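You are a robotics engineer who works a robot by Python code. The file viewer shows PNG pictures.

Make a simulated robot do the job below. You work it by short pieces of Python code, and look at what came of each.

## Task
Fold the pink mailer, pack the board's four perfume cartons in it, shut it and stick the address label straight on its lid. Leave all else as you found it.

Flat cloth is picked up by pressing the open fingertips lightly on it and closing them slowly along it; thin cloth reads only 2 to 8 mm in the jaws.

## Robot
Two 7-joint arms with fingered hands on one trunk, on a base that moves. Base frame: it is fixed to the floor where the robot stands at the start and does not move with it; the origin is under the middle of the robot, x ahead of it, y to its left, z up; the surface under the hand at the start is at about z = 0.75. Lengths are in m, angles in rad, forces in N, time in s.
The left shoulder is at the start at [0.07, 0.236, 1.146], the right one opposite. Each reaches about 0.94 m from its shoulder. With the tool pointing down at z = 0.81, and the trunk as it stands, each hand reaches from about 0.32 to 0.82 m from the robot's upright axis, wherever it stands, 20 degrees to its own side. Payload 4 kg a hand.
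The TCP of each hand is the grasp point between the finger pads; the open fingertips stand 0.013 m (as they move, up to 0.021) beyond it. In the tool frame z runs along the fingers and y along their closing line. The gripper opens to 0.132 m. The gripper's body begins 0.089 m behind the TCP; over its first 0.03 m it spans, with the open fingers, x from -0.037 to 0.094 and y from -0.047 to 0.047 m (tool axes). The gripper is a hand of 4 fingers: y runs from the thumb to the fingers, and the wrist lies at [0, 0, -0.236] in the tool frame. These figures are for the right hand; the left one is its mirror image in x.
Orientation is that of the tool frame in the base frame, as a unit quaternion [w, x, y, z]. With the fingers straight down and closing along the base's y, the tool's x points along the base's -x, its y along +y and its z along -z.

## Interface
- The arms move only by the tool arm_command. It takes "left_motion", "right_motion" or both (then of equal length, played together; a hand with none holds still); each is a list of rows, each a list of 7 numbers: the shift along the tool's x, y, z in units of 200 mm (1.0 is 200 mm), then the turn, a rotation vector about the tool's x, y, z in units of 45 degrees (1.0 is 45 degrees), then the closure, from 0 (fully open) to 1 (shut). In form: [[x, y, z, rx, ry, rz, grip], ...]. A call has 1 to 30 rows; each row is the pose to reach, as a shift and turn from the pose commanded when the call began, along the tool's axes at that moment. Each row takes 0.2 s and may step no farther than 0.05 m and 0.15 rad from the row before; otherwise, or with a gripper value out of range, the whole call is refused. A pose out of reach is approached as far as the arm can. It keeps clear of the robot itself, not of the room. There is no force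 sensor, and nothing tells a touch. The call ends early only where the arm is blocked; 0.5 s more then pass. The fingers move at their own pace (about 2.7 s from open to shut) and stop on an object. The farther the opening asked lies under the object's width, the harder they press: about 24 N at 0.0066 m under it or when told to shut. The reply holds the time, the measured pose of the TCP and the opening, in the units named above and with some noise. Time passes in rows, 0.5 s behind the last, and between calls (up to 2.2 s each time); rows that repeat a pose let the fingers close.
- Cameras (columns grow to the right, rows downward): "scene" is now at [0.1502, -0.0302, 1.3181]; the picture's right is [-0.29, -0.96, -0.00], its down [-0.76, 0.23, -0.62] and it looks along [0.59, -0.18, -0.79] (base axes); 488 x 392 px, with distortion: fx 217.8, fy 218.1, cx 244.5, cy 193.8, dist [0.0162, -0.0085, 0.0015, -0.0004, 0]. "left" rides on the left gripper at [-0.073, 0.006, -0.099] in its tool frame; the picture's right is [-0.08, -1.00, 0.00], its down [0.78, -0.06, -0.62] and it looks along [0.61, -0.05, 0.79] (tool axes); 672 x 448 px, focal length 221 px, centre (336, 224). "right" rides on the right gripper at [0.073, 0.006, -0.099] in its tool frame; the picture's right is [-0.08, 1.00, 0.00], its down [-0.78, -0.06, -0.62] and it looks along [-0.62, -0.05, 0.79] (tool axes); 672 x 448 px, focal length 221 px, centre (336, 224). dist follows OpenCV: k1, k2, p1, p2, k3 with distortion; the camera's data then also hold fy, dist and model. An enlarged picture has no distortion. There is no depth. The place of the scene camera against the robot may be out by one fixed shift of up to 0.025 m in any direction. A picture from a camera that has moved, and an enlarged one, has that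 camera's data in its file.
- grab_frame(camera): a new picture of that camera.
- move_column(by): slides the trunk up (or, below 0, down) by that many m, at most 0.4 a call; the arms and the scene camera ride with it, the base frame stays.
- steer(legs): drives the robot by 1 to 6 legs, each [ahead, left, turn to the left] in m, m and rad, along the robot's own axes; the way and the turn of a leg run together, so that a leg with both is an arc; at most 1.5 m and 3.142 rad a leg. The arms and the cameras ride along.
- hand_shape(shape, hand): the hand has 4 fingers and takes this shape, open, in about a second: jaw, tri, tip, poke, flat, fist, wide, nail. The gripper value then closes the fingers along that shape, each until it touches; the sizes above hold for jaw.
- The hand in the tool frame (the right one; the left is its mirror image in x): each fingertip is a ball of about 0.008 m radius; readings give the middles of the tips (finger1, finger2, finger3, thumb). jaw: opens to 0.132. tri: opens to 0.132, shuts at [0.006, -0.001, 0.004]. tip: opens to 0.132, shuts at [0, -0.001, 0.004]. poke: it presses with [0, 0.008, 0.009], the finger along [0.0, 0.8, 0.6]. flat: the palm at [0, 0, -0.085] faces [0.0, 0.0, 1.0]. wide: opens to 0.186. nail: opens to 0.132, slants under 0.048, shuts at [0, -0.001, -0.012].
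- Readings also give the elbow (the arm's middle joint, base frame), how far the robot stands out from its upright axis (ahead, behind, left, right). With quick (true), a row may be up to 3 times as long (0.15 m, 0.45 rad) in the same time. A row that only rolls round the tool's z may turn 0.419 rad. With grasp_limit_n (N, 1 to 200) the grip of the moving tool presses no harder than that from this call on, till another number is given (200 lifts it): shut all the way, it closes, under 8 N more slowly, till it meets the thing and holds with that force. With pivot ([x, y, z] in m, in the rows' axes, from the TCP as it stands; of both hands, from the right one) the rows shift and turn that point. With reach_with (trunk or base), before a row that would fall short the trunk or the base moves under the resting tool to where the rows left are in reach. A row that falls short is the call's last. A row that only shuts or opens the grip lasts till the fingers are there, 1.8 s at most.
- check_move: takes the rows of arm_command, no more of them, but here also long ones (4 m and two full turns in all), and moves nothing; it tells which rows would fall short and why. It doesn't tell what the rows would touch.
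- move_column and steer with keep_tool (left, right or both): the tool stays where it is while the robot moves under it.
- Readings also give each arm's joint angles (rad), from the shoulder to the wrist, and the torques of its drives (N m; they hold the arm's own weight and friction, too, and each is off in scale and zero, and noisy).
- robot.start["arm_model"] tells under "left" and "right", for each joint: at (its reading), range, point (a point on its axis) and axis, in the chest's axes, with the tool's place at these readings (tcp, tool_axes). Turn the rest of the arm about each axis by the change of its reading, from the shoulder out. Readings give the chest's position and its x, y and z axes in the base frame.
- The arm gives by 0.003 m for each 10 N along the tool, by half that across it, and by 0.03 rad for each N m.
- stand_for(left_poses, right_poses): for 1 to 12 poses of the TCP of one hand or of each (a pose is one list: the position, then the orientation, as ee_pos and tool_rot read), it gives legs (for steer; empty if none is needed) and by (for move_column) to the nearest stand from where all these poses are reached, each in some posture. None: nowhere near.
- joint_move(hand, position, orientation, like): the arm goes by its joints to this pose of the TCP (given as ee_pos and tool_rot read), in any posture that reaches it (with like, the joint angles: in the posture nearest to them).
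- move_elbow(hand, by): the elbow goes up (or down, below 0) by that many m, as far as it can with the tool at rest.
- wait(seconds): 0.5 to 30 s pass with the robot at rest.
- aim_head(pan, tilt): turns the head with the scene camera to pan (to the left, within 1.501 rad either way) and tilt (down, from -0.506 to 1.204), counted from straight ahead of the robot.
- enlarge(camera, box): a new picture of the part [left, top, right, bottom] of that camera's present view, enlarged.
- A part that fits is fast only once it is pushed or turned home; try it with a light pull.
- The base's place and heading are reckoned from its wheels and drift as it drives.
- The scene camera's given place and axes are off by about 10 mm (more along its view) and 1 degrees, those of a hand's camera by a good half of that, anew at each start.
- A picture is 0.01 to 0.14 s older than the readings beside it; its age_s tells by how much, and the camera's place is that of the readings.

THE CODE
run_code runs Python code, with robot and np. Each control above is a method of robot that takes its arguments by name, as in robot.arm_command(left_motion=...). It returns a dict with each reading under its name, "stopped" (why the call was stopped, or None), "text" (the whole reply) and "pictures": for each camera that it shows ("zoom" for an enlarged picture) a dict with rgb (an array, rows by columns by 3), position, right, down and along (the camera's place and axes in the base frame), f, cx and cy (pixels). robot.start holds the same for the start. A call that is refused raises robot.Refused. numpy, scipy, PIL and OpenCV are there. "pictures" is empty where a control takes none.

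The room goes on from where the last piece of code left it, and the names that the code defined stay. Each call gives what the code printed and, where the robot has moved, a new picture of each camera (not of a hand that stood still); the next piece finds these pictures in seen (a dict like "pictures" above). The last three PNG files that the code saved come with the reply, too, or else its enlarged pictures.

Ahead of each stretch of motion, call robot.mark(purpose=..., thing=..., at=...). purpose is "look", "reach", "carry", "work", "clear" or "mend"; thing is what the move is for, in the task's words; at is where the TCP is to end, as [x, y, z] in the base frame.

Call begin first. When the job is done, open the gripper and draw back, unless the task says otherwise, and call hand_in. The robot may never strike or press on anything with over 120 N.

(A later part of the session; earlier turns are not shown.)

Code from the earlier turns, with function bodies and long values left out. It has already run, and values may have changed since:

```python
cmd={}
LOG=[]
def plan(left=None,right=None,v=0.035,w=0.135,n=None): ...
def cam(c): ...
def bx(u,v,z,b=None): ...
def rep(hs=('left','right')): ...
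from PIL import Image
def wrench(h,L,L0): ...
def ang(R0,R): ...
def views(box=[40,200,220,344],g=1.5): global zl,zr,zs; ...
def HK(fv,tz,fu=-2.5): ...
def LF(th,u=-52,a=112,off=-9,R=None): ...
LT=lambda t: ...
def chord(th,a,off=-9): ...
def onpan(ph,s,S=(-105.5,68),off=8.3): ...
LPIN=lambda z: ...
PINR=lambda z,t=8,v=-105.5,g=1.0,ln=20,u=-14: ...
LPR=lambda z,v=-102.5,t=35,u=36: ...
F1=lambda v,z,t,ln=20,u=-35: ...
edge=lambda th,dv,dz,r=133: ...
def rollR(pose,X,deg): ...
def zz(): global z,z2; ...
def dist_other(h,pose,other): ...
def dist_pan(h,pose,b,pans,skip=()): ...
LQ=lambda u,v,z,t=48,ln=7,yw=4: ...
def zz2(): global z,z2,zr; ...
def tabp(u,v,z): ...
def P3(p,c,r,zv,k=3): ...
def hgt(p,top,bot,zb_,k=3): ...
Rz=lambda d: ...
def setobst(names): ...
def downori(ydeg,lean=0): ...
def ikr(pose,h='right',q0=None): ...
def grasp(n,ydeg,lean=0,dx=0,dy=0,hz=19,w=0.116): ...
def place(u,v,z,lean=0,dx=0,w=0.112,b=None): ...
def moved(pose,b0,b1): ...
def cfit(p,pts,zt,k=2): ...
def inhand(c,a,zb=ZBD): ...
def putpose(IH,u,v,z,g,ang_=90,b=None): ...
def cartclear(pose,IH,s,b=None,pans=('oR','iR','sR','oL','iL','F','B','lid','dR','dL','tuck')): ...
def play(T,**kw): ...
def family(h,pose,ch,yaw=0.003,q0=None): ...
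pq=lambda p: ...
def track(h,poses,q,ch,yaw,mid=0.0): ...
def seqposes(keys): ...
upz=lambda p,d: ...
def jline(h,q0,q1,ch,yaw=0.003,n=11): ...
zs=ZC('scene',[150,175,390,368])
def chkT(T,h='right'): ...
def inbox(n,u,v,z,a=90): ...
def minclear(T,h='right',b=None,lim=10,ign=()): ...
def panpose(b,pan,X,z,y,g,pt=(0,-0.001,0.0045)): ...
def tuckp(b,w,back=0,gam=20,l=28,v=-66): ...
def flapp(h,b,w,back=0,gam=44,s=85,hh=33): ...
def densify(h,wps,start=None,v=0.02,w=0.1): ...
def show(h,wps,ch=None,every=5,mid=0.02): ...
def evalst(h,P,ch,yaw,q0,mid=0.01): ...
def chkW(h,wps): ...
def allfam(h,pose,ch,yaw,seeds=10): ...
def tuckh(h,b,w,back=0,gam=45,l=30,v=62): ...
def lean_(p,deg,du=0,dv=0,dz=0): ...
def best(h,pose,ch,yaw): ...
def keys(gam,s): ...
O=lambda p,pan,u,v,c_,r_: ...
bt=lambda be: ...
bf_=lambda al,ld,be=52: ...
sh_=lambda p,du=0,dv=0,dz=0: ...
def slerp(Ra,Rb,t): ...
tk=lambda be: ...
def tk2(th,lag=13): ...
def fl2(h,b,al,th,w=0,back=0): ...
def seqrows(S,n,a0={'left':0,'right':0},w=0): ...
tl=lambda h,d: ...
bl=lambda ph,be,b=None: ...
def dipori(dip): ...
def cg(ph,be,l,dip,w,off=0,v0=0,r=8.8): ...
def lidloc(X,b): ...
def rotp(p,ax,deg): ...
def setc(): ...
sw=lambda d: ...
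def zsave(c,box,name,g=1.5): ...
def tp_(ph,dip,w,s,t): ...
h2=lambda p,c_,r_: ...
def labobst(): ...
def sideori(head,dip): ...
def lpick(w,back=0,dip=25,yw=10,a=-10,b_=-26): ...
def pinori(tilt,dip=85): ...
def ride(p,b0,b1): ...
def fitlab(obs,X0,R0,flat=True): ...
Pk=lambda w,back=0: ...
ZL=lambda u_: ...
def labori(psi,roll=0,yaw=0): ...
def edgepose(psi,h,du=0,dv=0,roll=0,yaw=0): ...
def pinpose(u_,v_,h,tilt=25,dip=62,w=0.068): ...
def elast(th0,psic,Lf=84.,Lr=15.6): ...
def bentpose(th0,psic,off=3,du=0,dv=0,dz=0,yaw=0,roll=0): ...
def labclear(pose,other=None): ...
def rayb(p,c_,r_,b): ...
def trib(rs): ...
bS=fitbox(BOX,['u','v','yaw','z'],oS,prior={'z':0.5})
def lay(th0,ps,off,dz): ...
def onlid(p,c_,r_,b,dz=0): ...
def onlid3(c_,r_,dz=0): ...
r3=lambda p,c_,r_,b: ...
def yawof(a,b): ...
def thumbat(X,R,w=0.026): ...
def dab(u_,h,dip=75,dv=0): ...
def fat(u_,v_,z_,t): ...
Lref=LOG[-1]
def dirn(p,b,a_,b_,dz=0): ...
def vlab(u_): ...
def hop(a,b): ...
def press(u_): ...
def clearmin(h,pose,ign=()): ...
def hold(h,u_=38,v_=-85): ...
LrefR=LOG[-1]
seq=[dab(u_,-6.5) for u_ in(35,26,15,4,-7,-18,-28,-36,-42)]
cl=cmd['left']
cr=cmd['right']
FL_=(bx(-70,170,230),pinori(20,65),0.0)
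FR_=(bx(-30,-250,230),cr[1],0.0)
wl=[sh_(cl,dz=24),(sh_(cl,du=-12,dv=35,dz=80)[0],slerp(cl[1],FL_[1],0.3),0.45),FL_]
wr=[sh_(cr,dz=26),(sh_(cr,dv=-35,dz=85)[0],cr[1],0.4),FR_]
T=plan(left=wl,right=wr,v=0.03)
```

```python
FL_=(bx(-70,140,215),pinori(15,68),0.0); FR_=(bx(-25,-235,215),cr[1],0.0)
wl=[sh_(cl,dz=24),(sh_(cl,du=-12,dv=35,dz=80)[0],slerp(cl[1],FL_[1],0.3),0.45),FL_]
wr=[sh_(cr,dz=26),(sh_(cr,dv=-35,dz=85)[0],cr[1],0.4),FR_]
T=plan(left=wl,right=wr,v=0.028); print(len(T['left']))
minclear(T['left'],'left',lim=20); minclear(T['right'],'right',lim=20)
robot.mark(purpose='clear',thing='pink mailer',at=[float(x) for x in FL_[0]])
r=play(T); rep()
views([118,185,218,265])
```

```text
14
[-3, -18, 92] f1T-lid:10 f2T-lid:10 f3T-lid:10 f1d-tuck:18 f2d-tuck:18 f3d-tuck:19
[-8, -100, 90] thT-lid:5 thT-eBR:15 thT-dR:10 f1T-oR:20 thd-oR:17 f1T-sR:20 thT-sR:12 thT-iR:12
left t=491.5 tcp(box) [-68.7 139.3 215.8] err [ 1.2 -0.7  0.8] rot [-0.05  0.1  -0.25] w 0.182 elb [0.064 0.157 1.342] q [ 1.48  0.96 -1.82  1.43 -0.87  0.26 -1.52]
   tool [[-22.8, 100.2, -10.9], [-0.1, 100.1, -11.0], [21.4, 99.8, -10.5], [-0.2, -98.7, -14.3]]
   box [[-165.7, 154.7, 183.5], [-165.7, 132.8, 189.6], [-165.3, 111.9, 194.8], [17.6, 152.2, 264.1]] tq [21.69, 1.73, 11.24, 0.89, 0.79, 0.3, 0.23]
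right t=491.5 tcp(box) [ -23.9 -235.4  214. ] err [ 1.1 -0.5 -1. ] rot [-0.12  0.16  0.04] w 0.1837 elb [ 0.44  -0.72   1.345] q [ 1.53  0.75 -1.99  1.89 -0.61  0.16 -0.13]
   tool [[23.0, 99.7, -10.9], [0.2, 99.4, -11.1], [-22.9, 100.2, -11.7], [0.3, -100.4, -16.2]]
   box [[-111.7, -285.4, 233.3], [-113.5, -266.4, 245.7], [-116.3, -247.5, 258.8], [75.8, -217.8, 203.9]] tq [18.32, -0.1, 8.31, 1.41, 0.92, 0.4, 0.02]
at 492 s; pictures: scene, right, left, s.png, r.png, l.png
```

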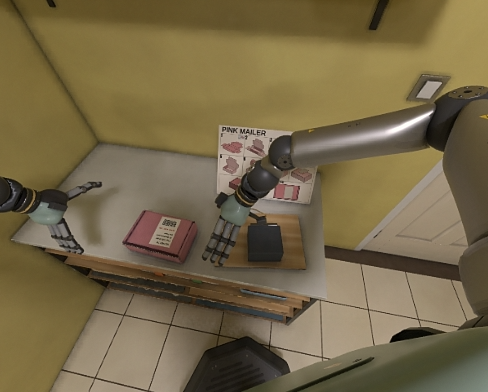

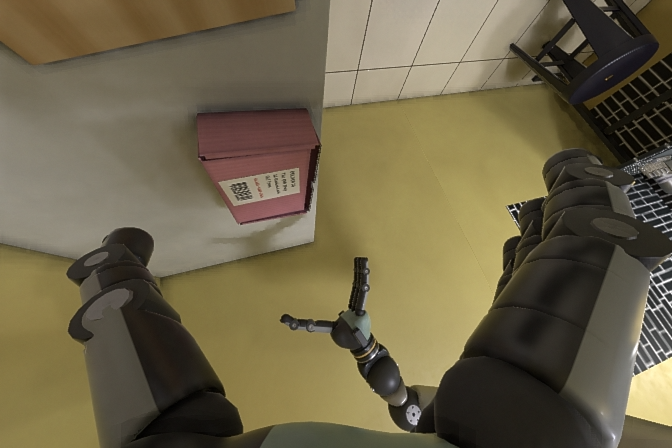

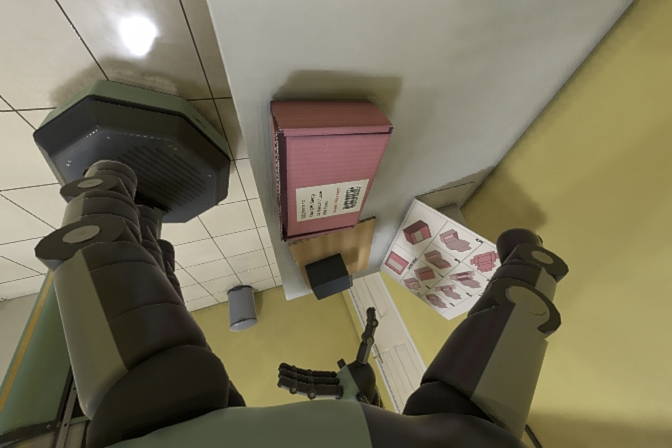

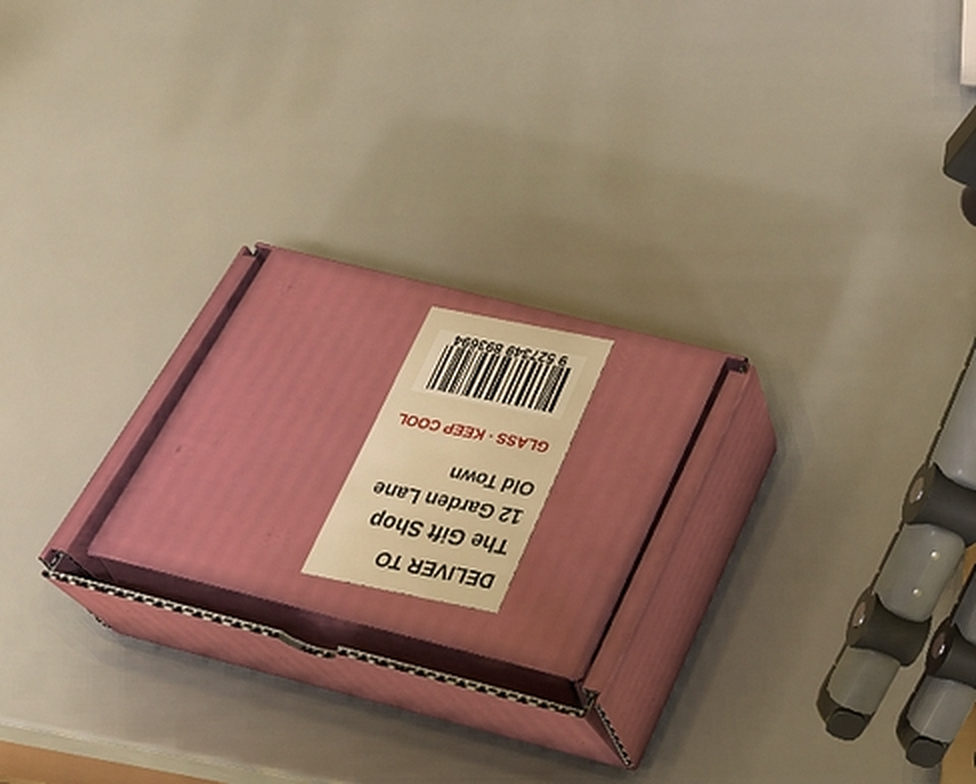

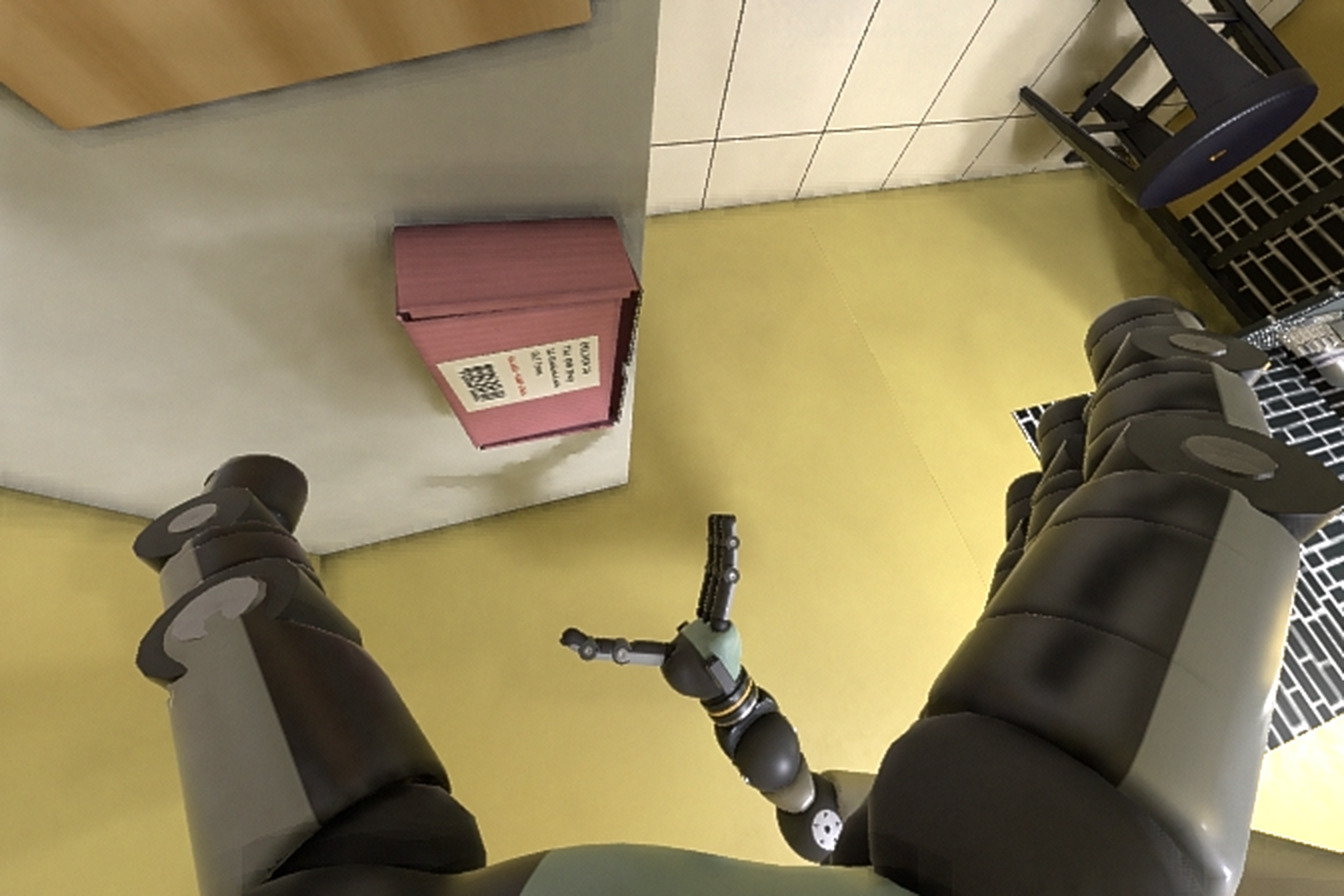

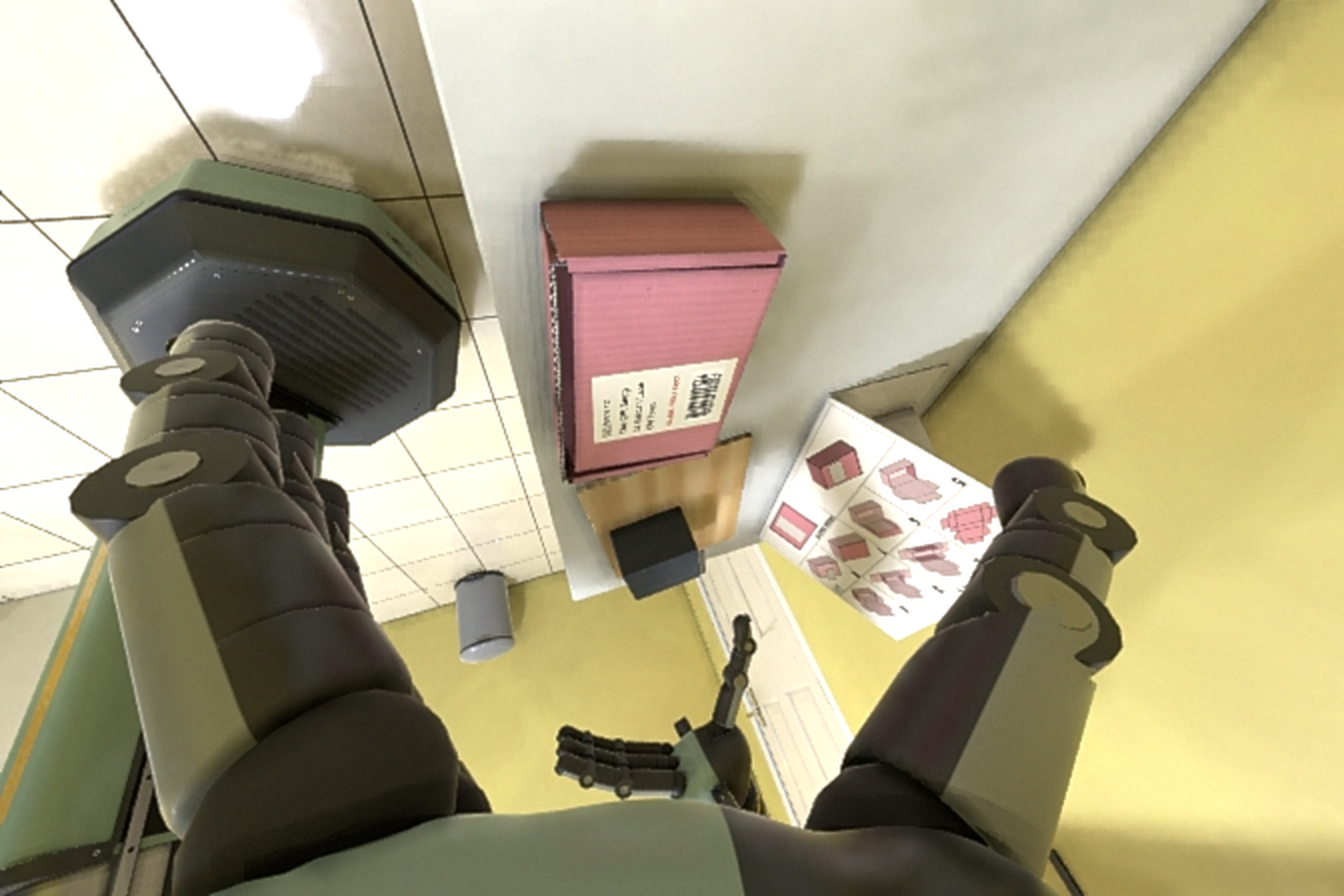

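```python
zsave('scene',[268,160,322,205],'a.png',1.3)
z3=zsave('left',[240,85,420,255],'b.png',1.3)
z4=zsave('right',[180,95,340,235],'c.png',1.6)
C={k:onlid(zs,*p,bS,0.8 if k[0]!='l' else 0) for k,p in dict(NL=(302,573),NR=(498,612),FL=(432,307),FR=(614,341),lFL=(88,554),lFR=(583,680),lBL=(270,249),lBR=(728,361)).items()}
print(C); print(yawof(C['NL'],C['NR']),yawof(C['FL'],C['FR']),yawof(C['lFL'],C['lFR']))
```

```text
{'NL': array([-48.6,  17.3,  59.5]), 'NR': array([-44.7, -58.2,  59.7]), 'FL': array([65.2, 23. , 63.3]), 'FR': array([ 68.8, -52.8,  63.4]), 'lFL': array([-60.9,  97. ,  58.3]), 'lFR': array([-60.3, -98.1,  58.4]), 'lBL': array([74.2, 98.8, 62.8]), 'lBR': array([ 71.9, -98.9,  62.7])}
3.0 2.7 0.2
at 492 s; pictures: a.png, b.png, c.png
```

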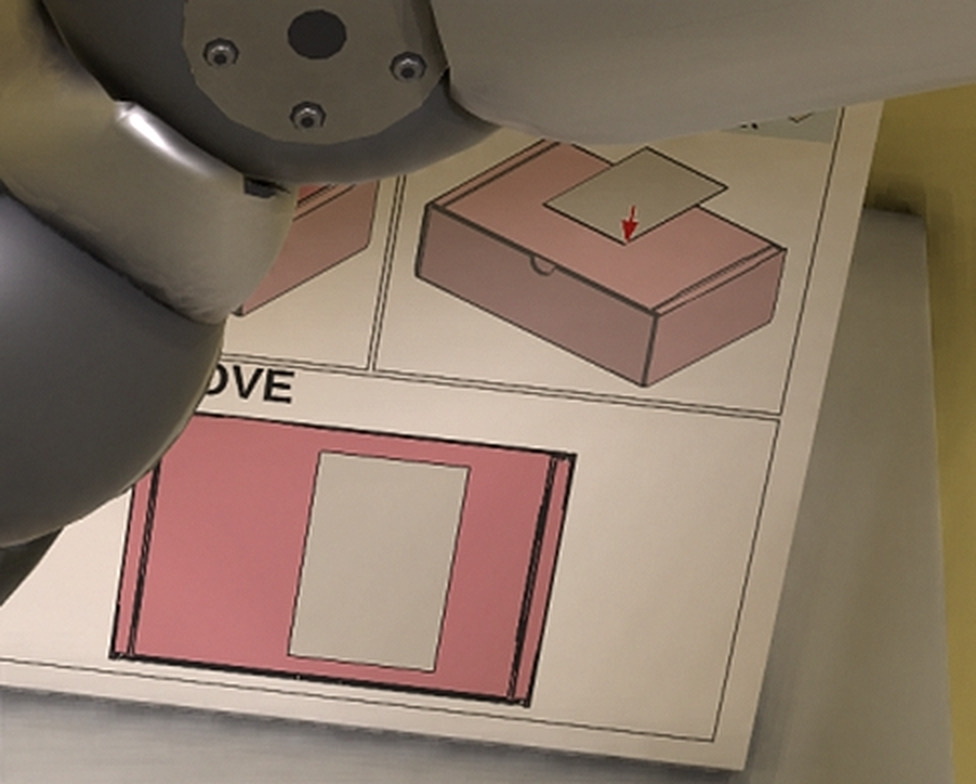

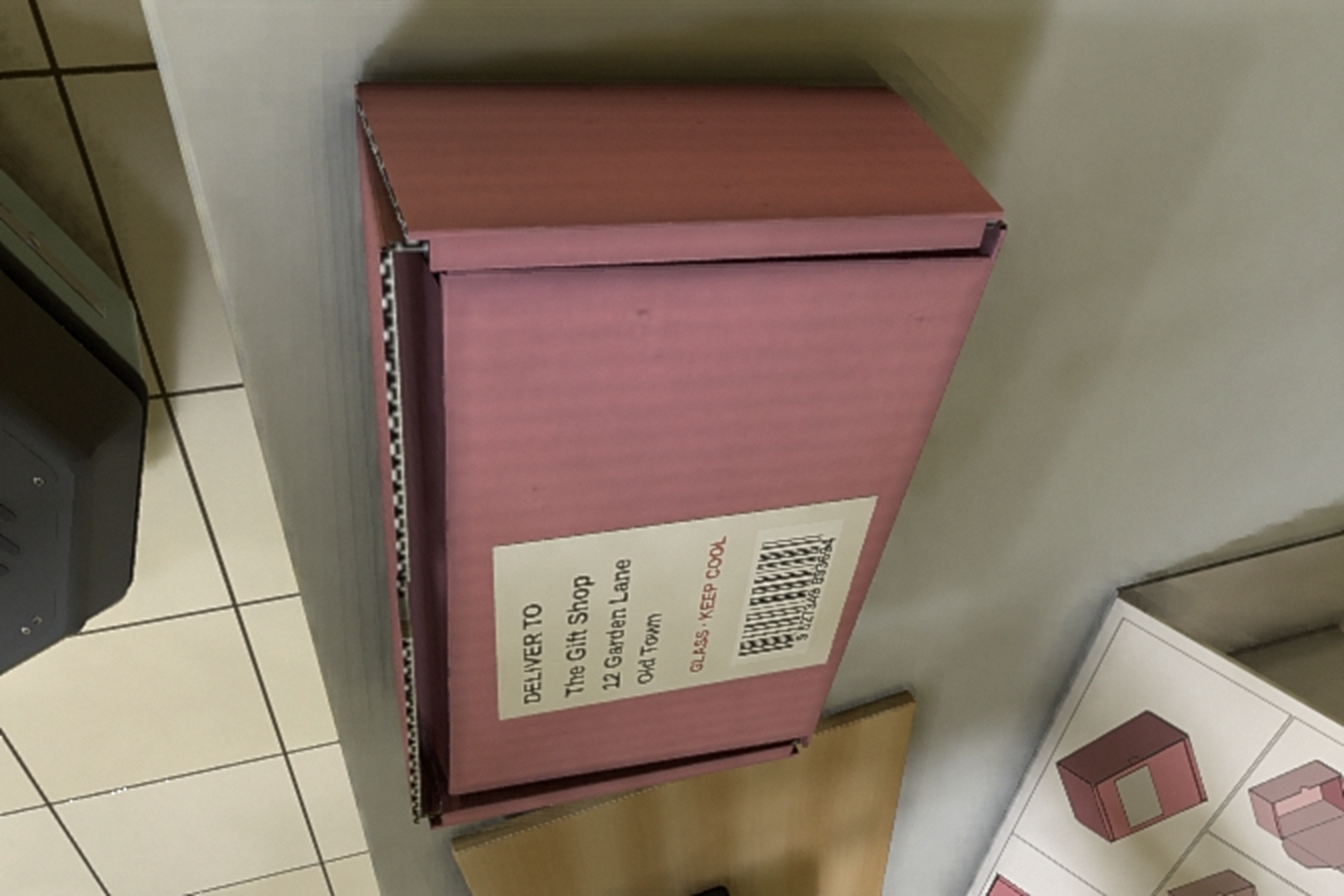

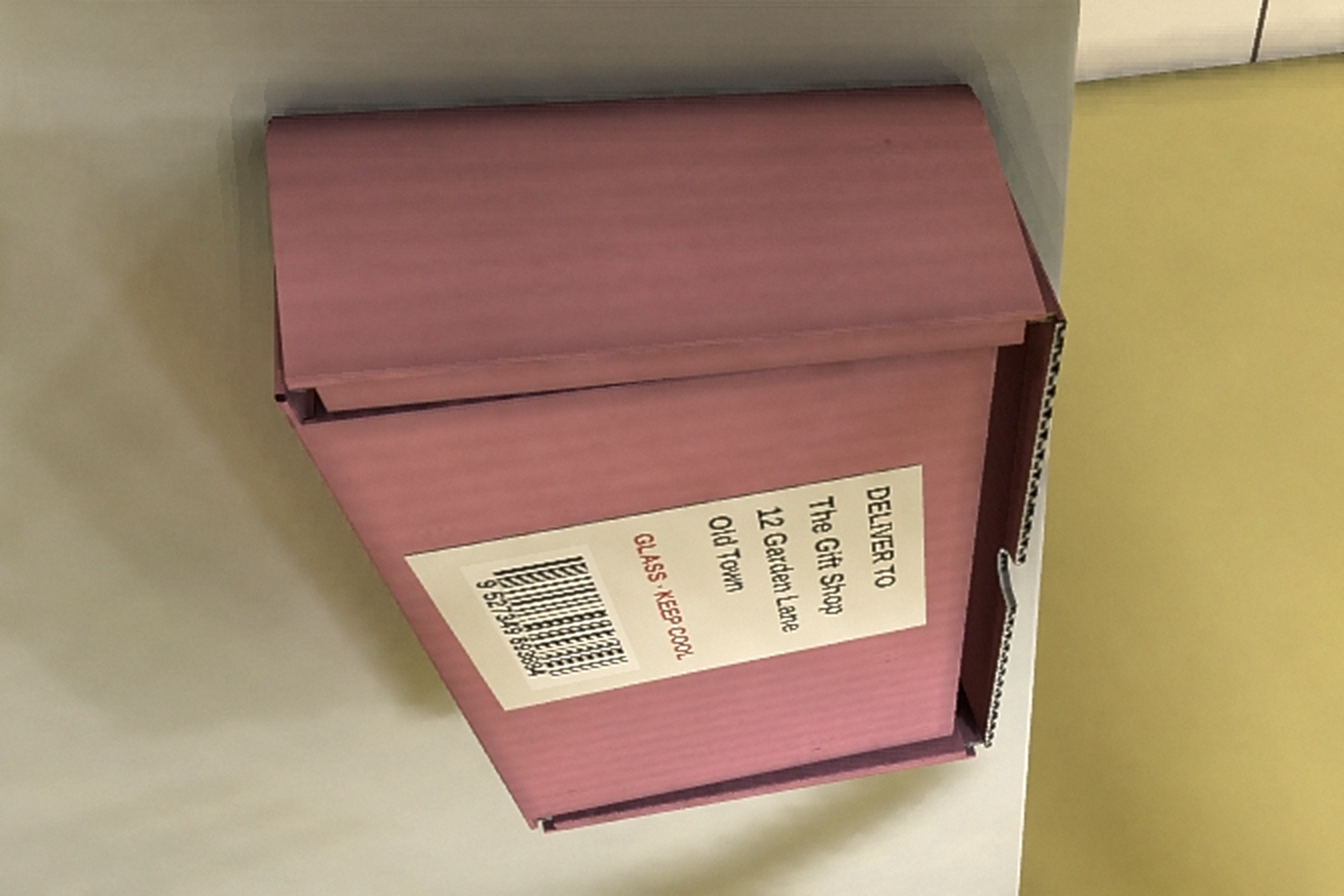

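```python
p0=robot.start['pictures']['scene']; p1=cam('scene')
def top(p,zw,name):
    xs=np.linspace(1.05,0.25,640); ys=np.linspace(0.35,-0.75,880)
    X=np.stack(list(np.meshgrid(xs,ys,indexing='ij'))+[np.full((640,880),zw)],-1).reshape(-1,3)
    d=X-np.array(p['position']); x=d@np.array(p['right'])/(d@np.array(p['along'])); y=d@np.array(p['down'])/(d@np.array(p['along']))
    import cv2
    r2=x*x+y*y; k=1+0.0162*r2-0.0085*r2*r2
    im=cv2.remap(p['rgb'],(p['f']*x*k+p['cx']).reshape(640,880).astype(np.float32),(p['f']*y*k+p['cy']).reshape(640,880).astype(np.float32),cv2.INTER_CUBIC)
    Image.fromarray(np.clip(im*1.4,0,255).astype(np.uint8)).save(name)
top(p0,0.757,'a.png'); top(p1,0.757,'b.png')
```

```text
at 492 s; pictures: a.png, b.png
```

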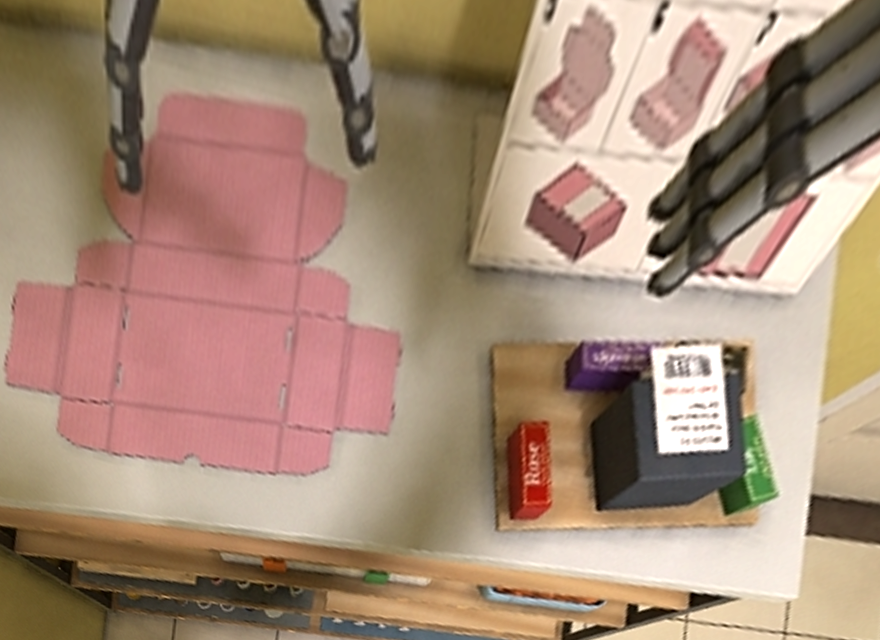

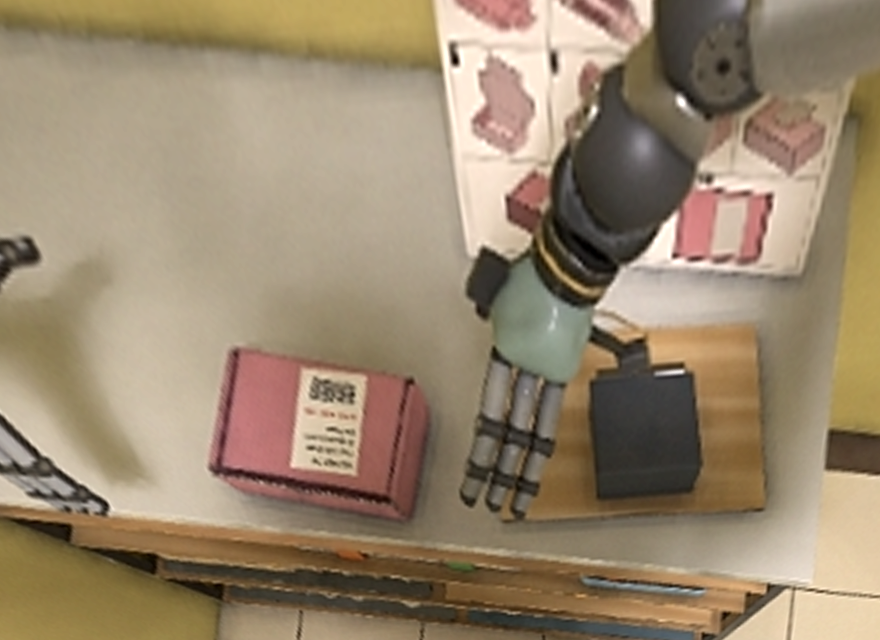

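Request:
hand_in()

```text
Handed in.
```

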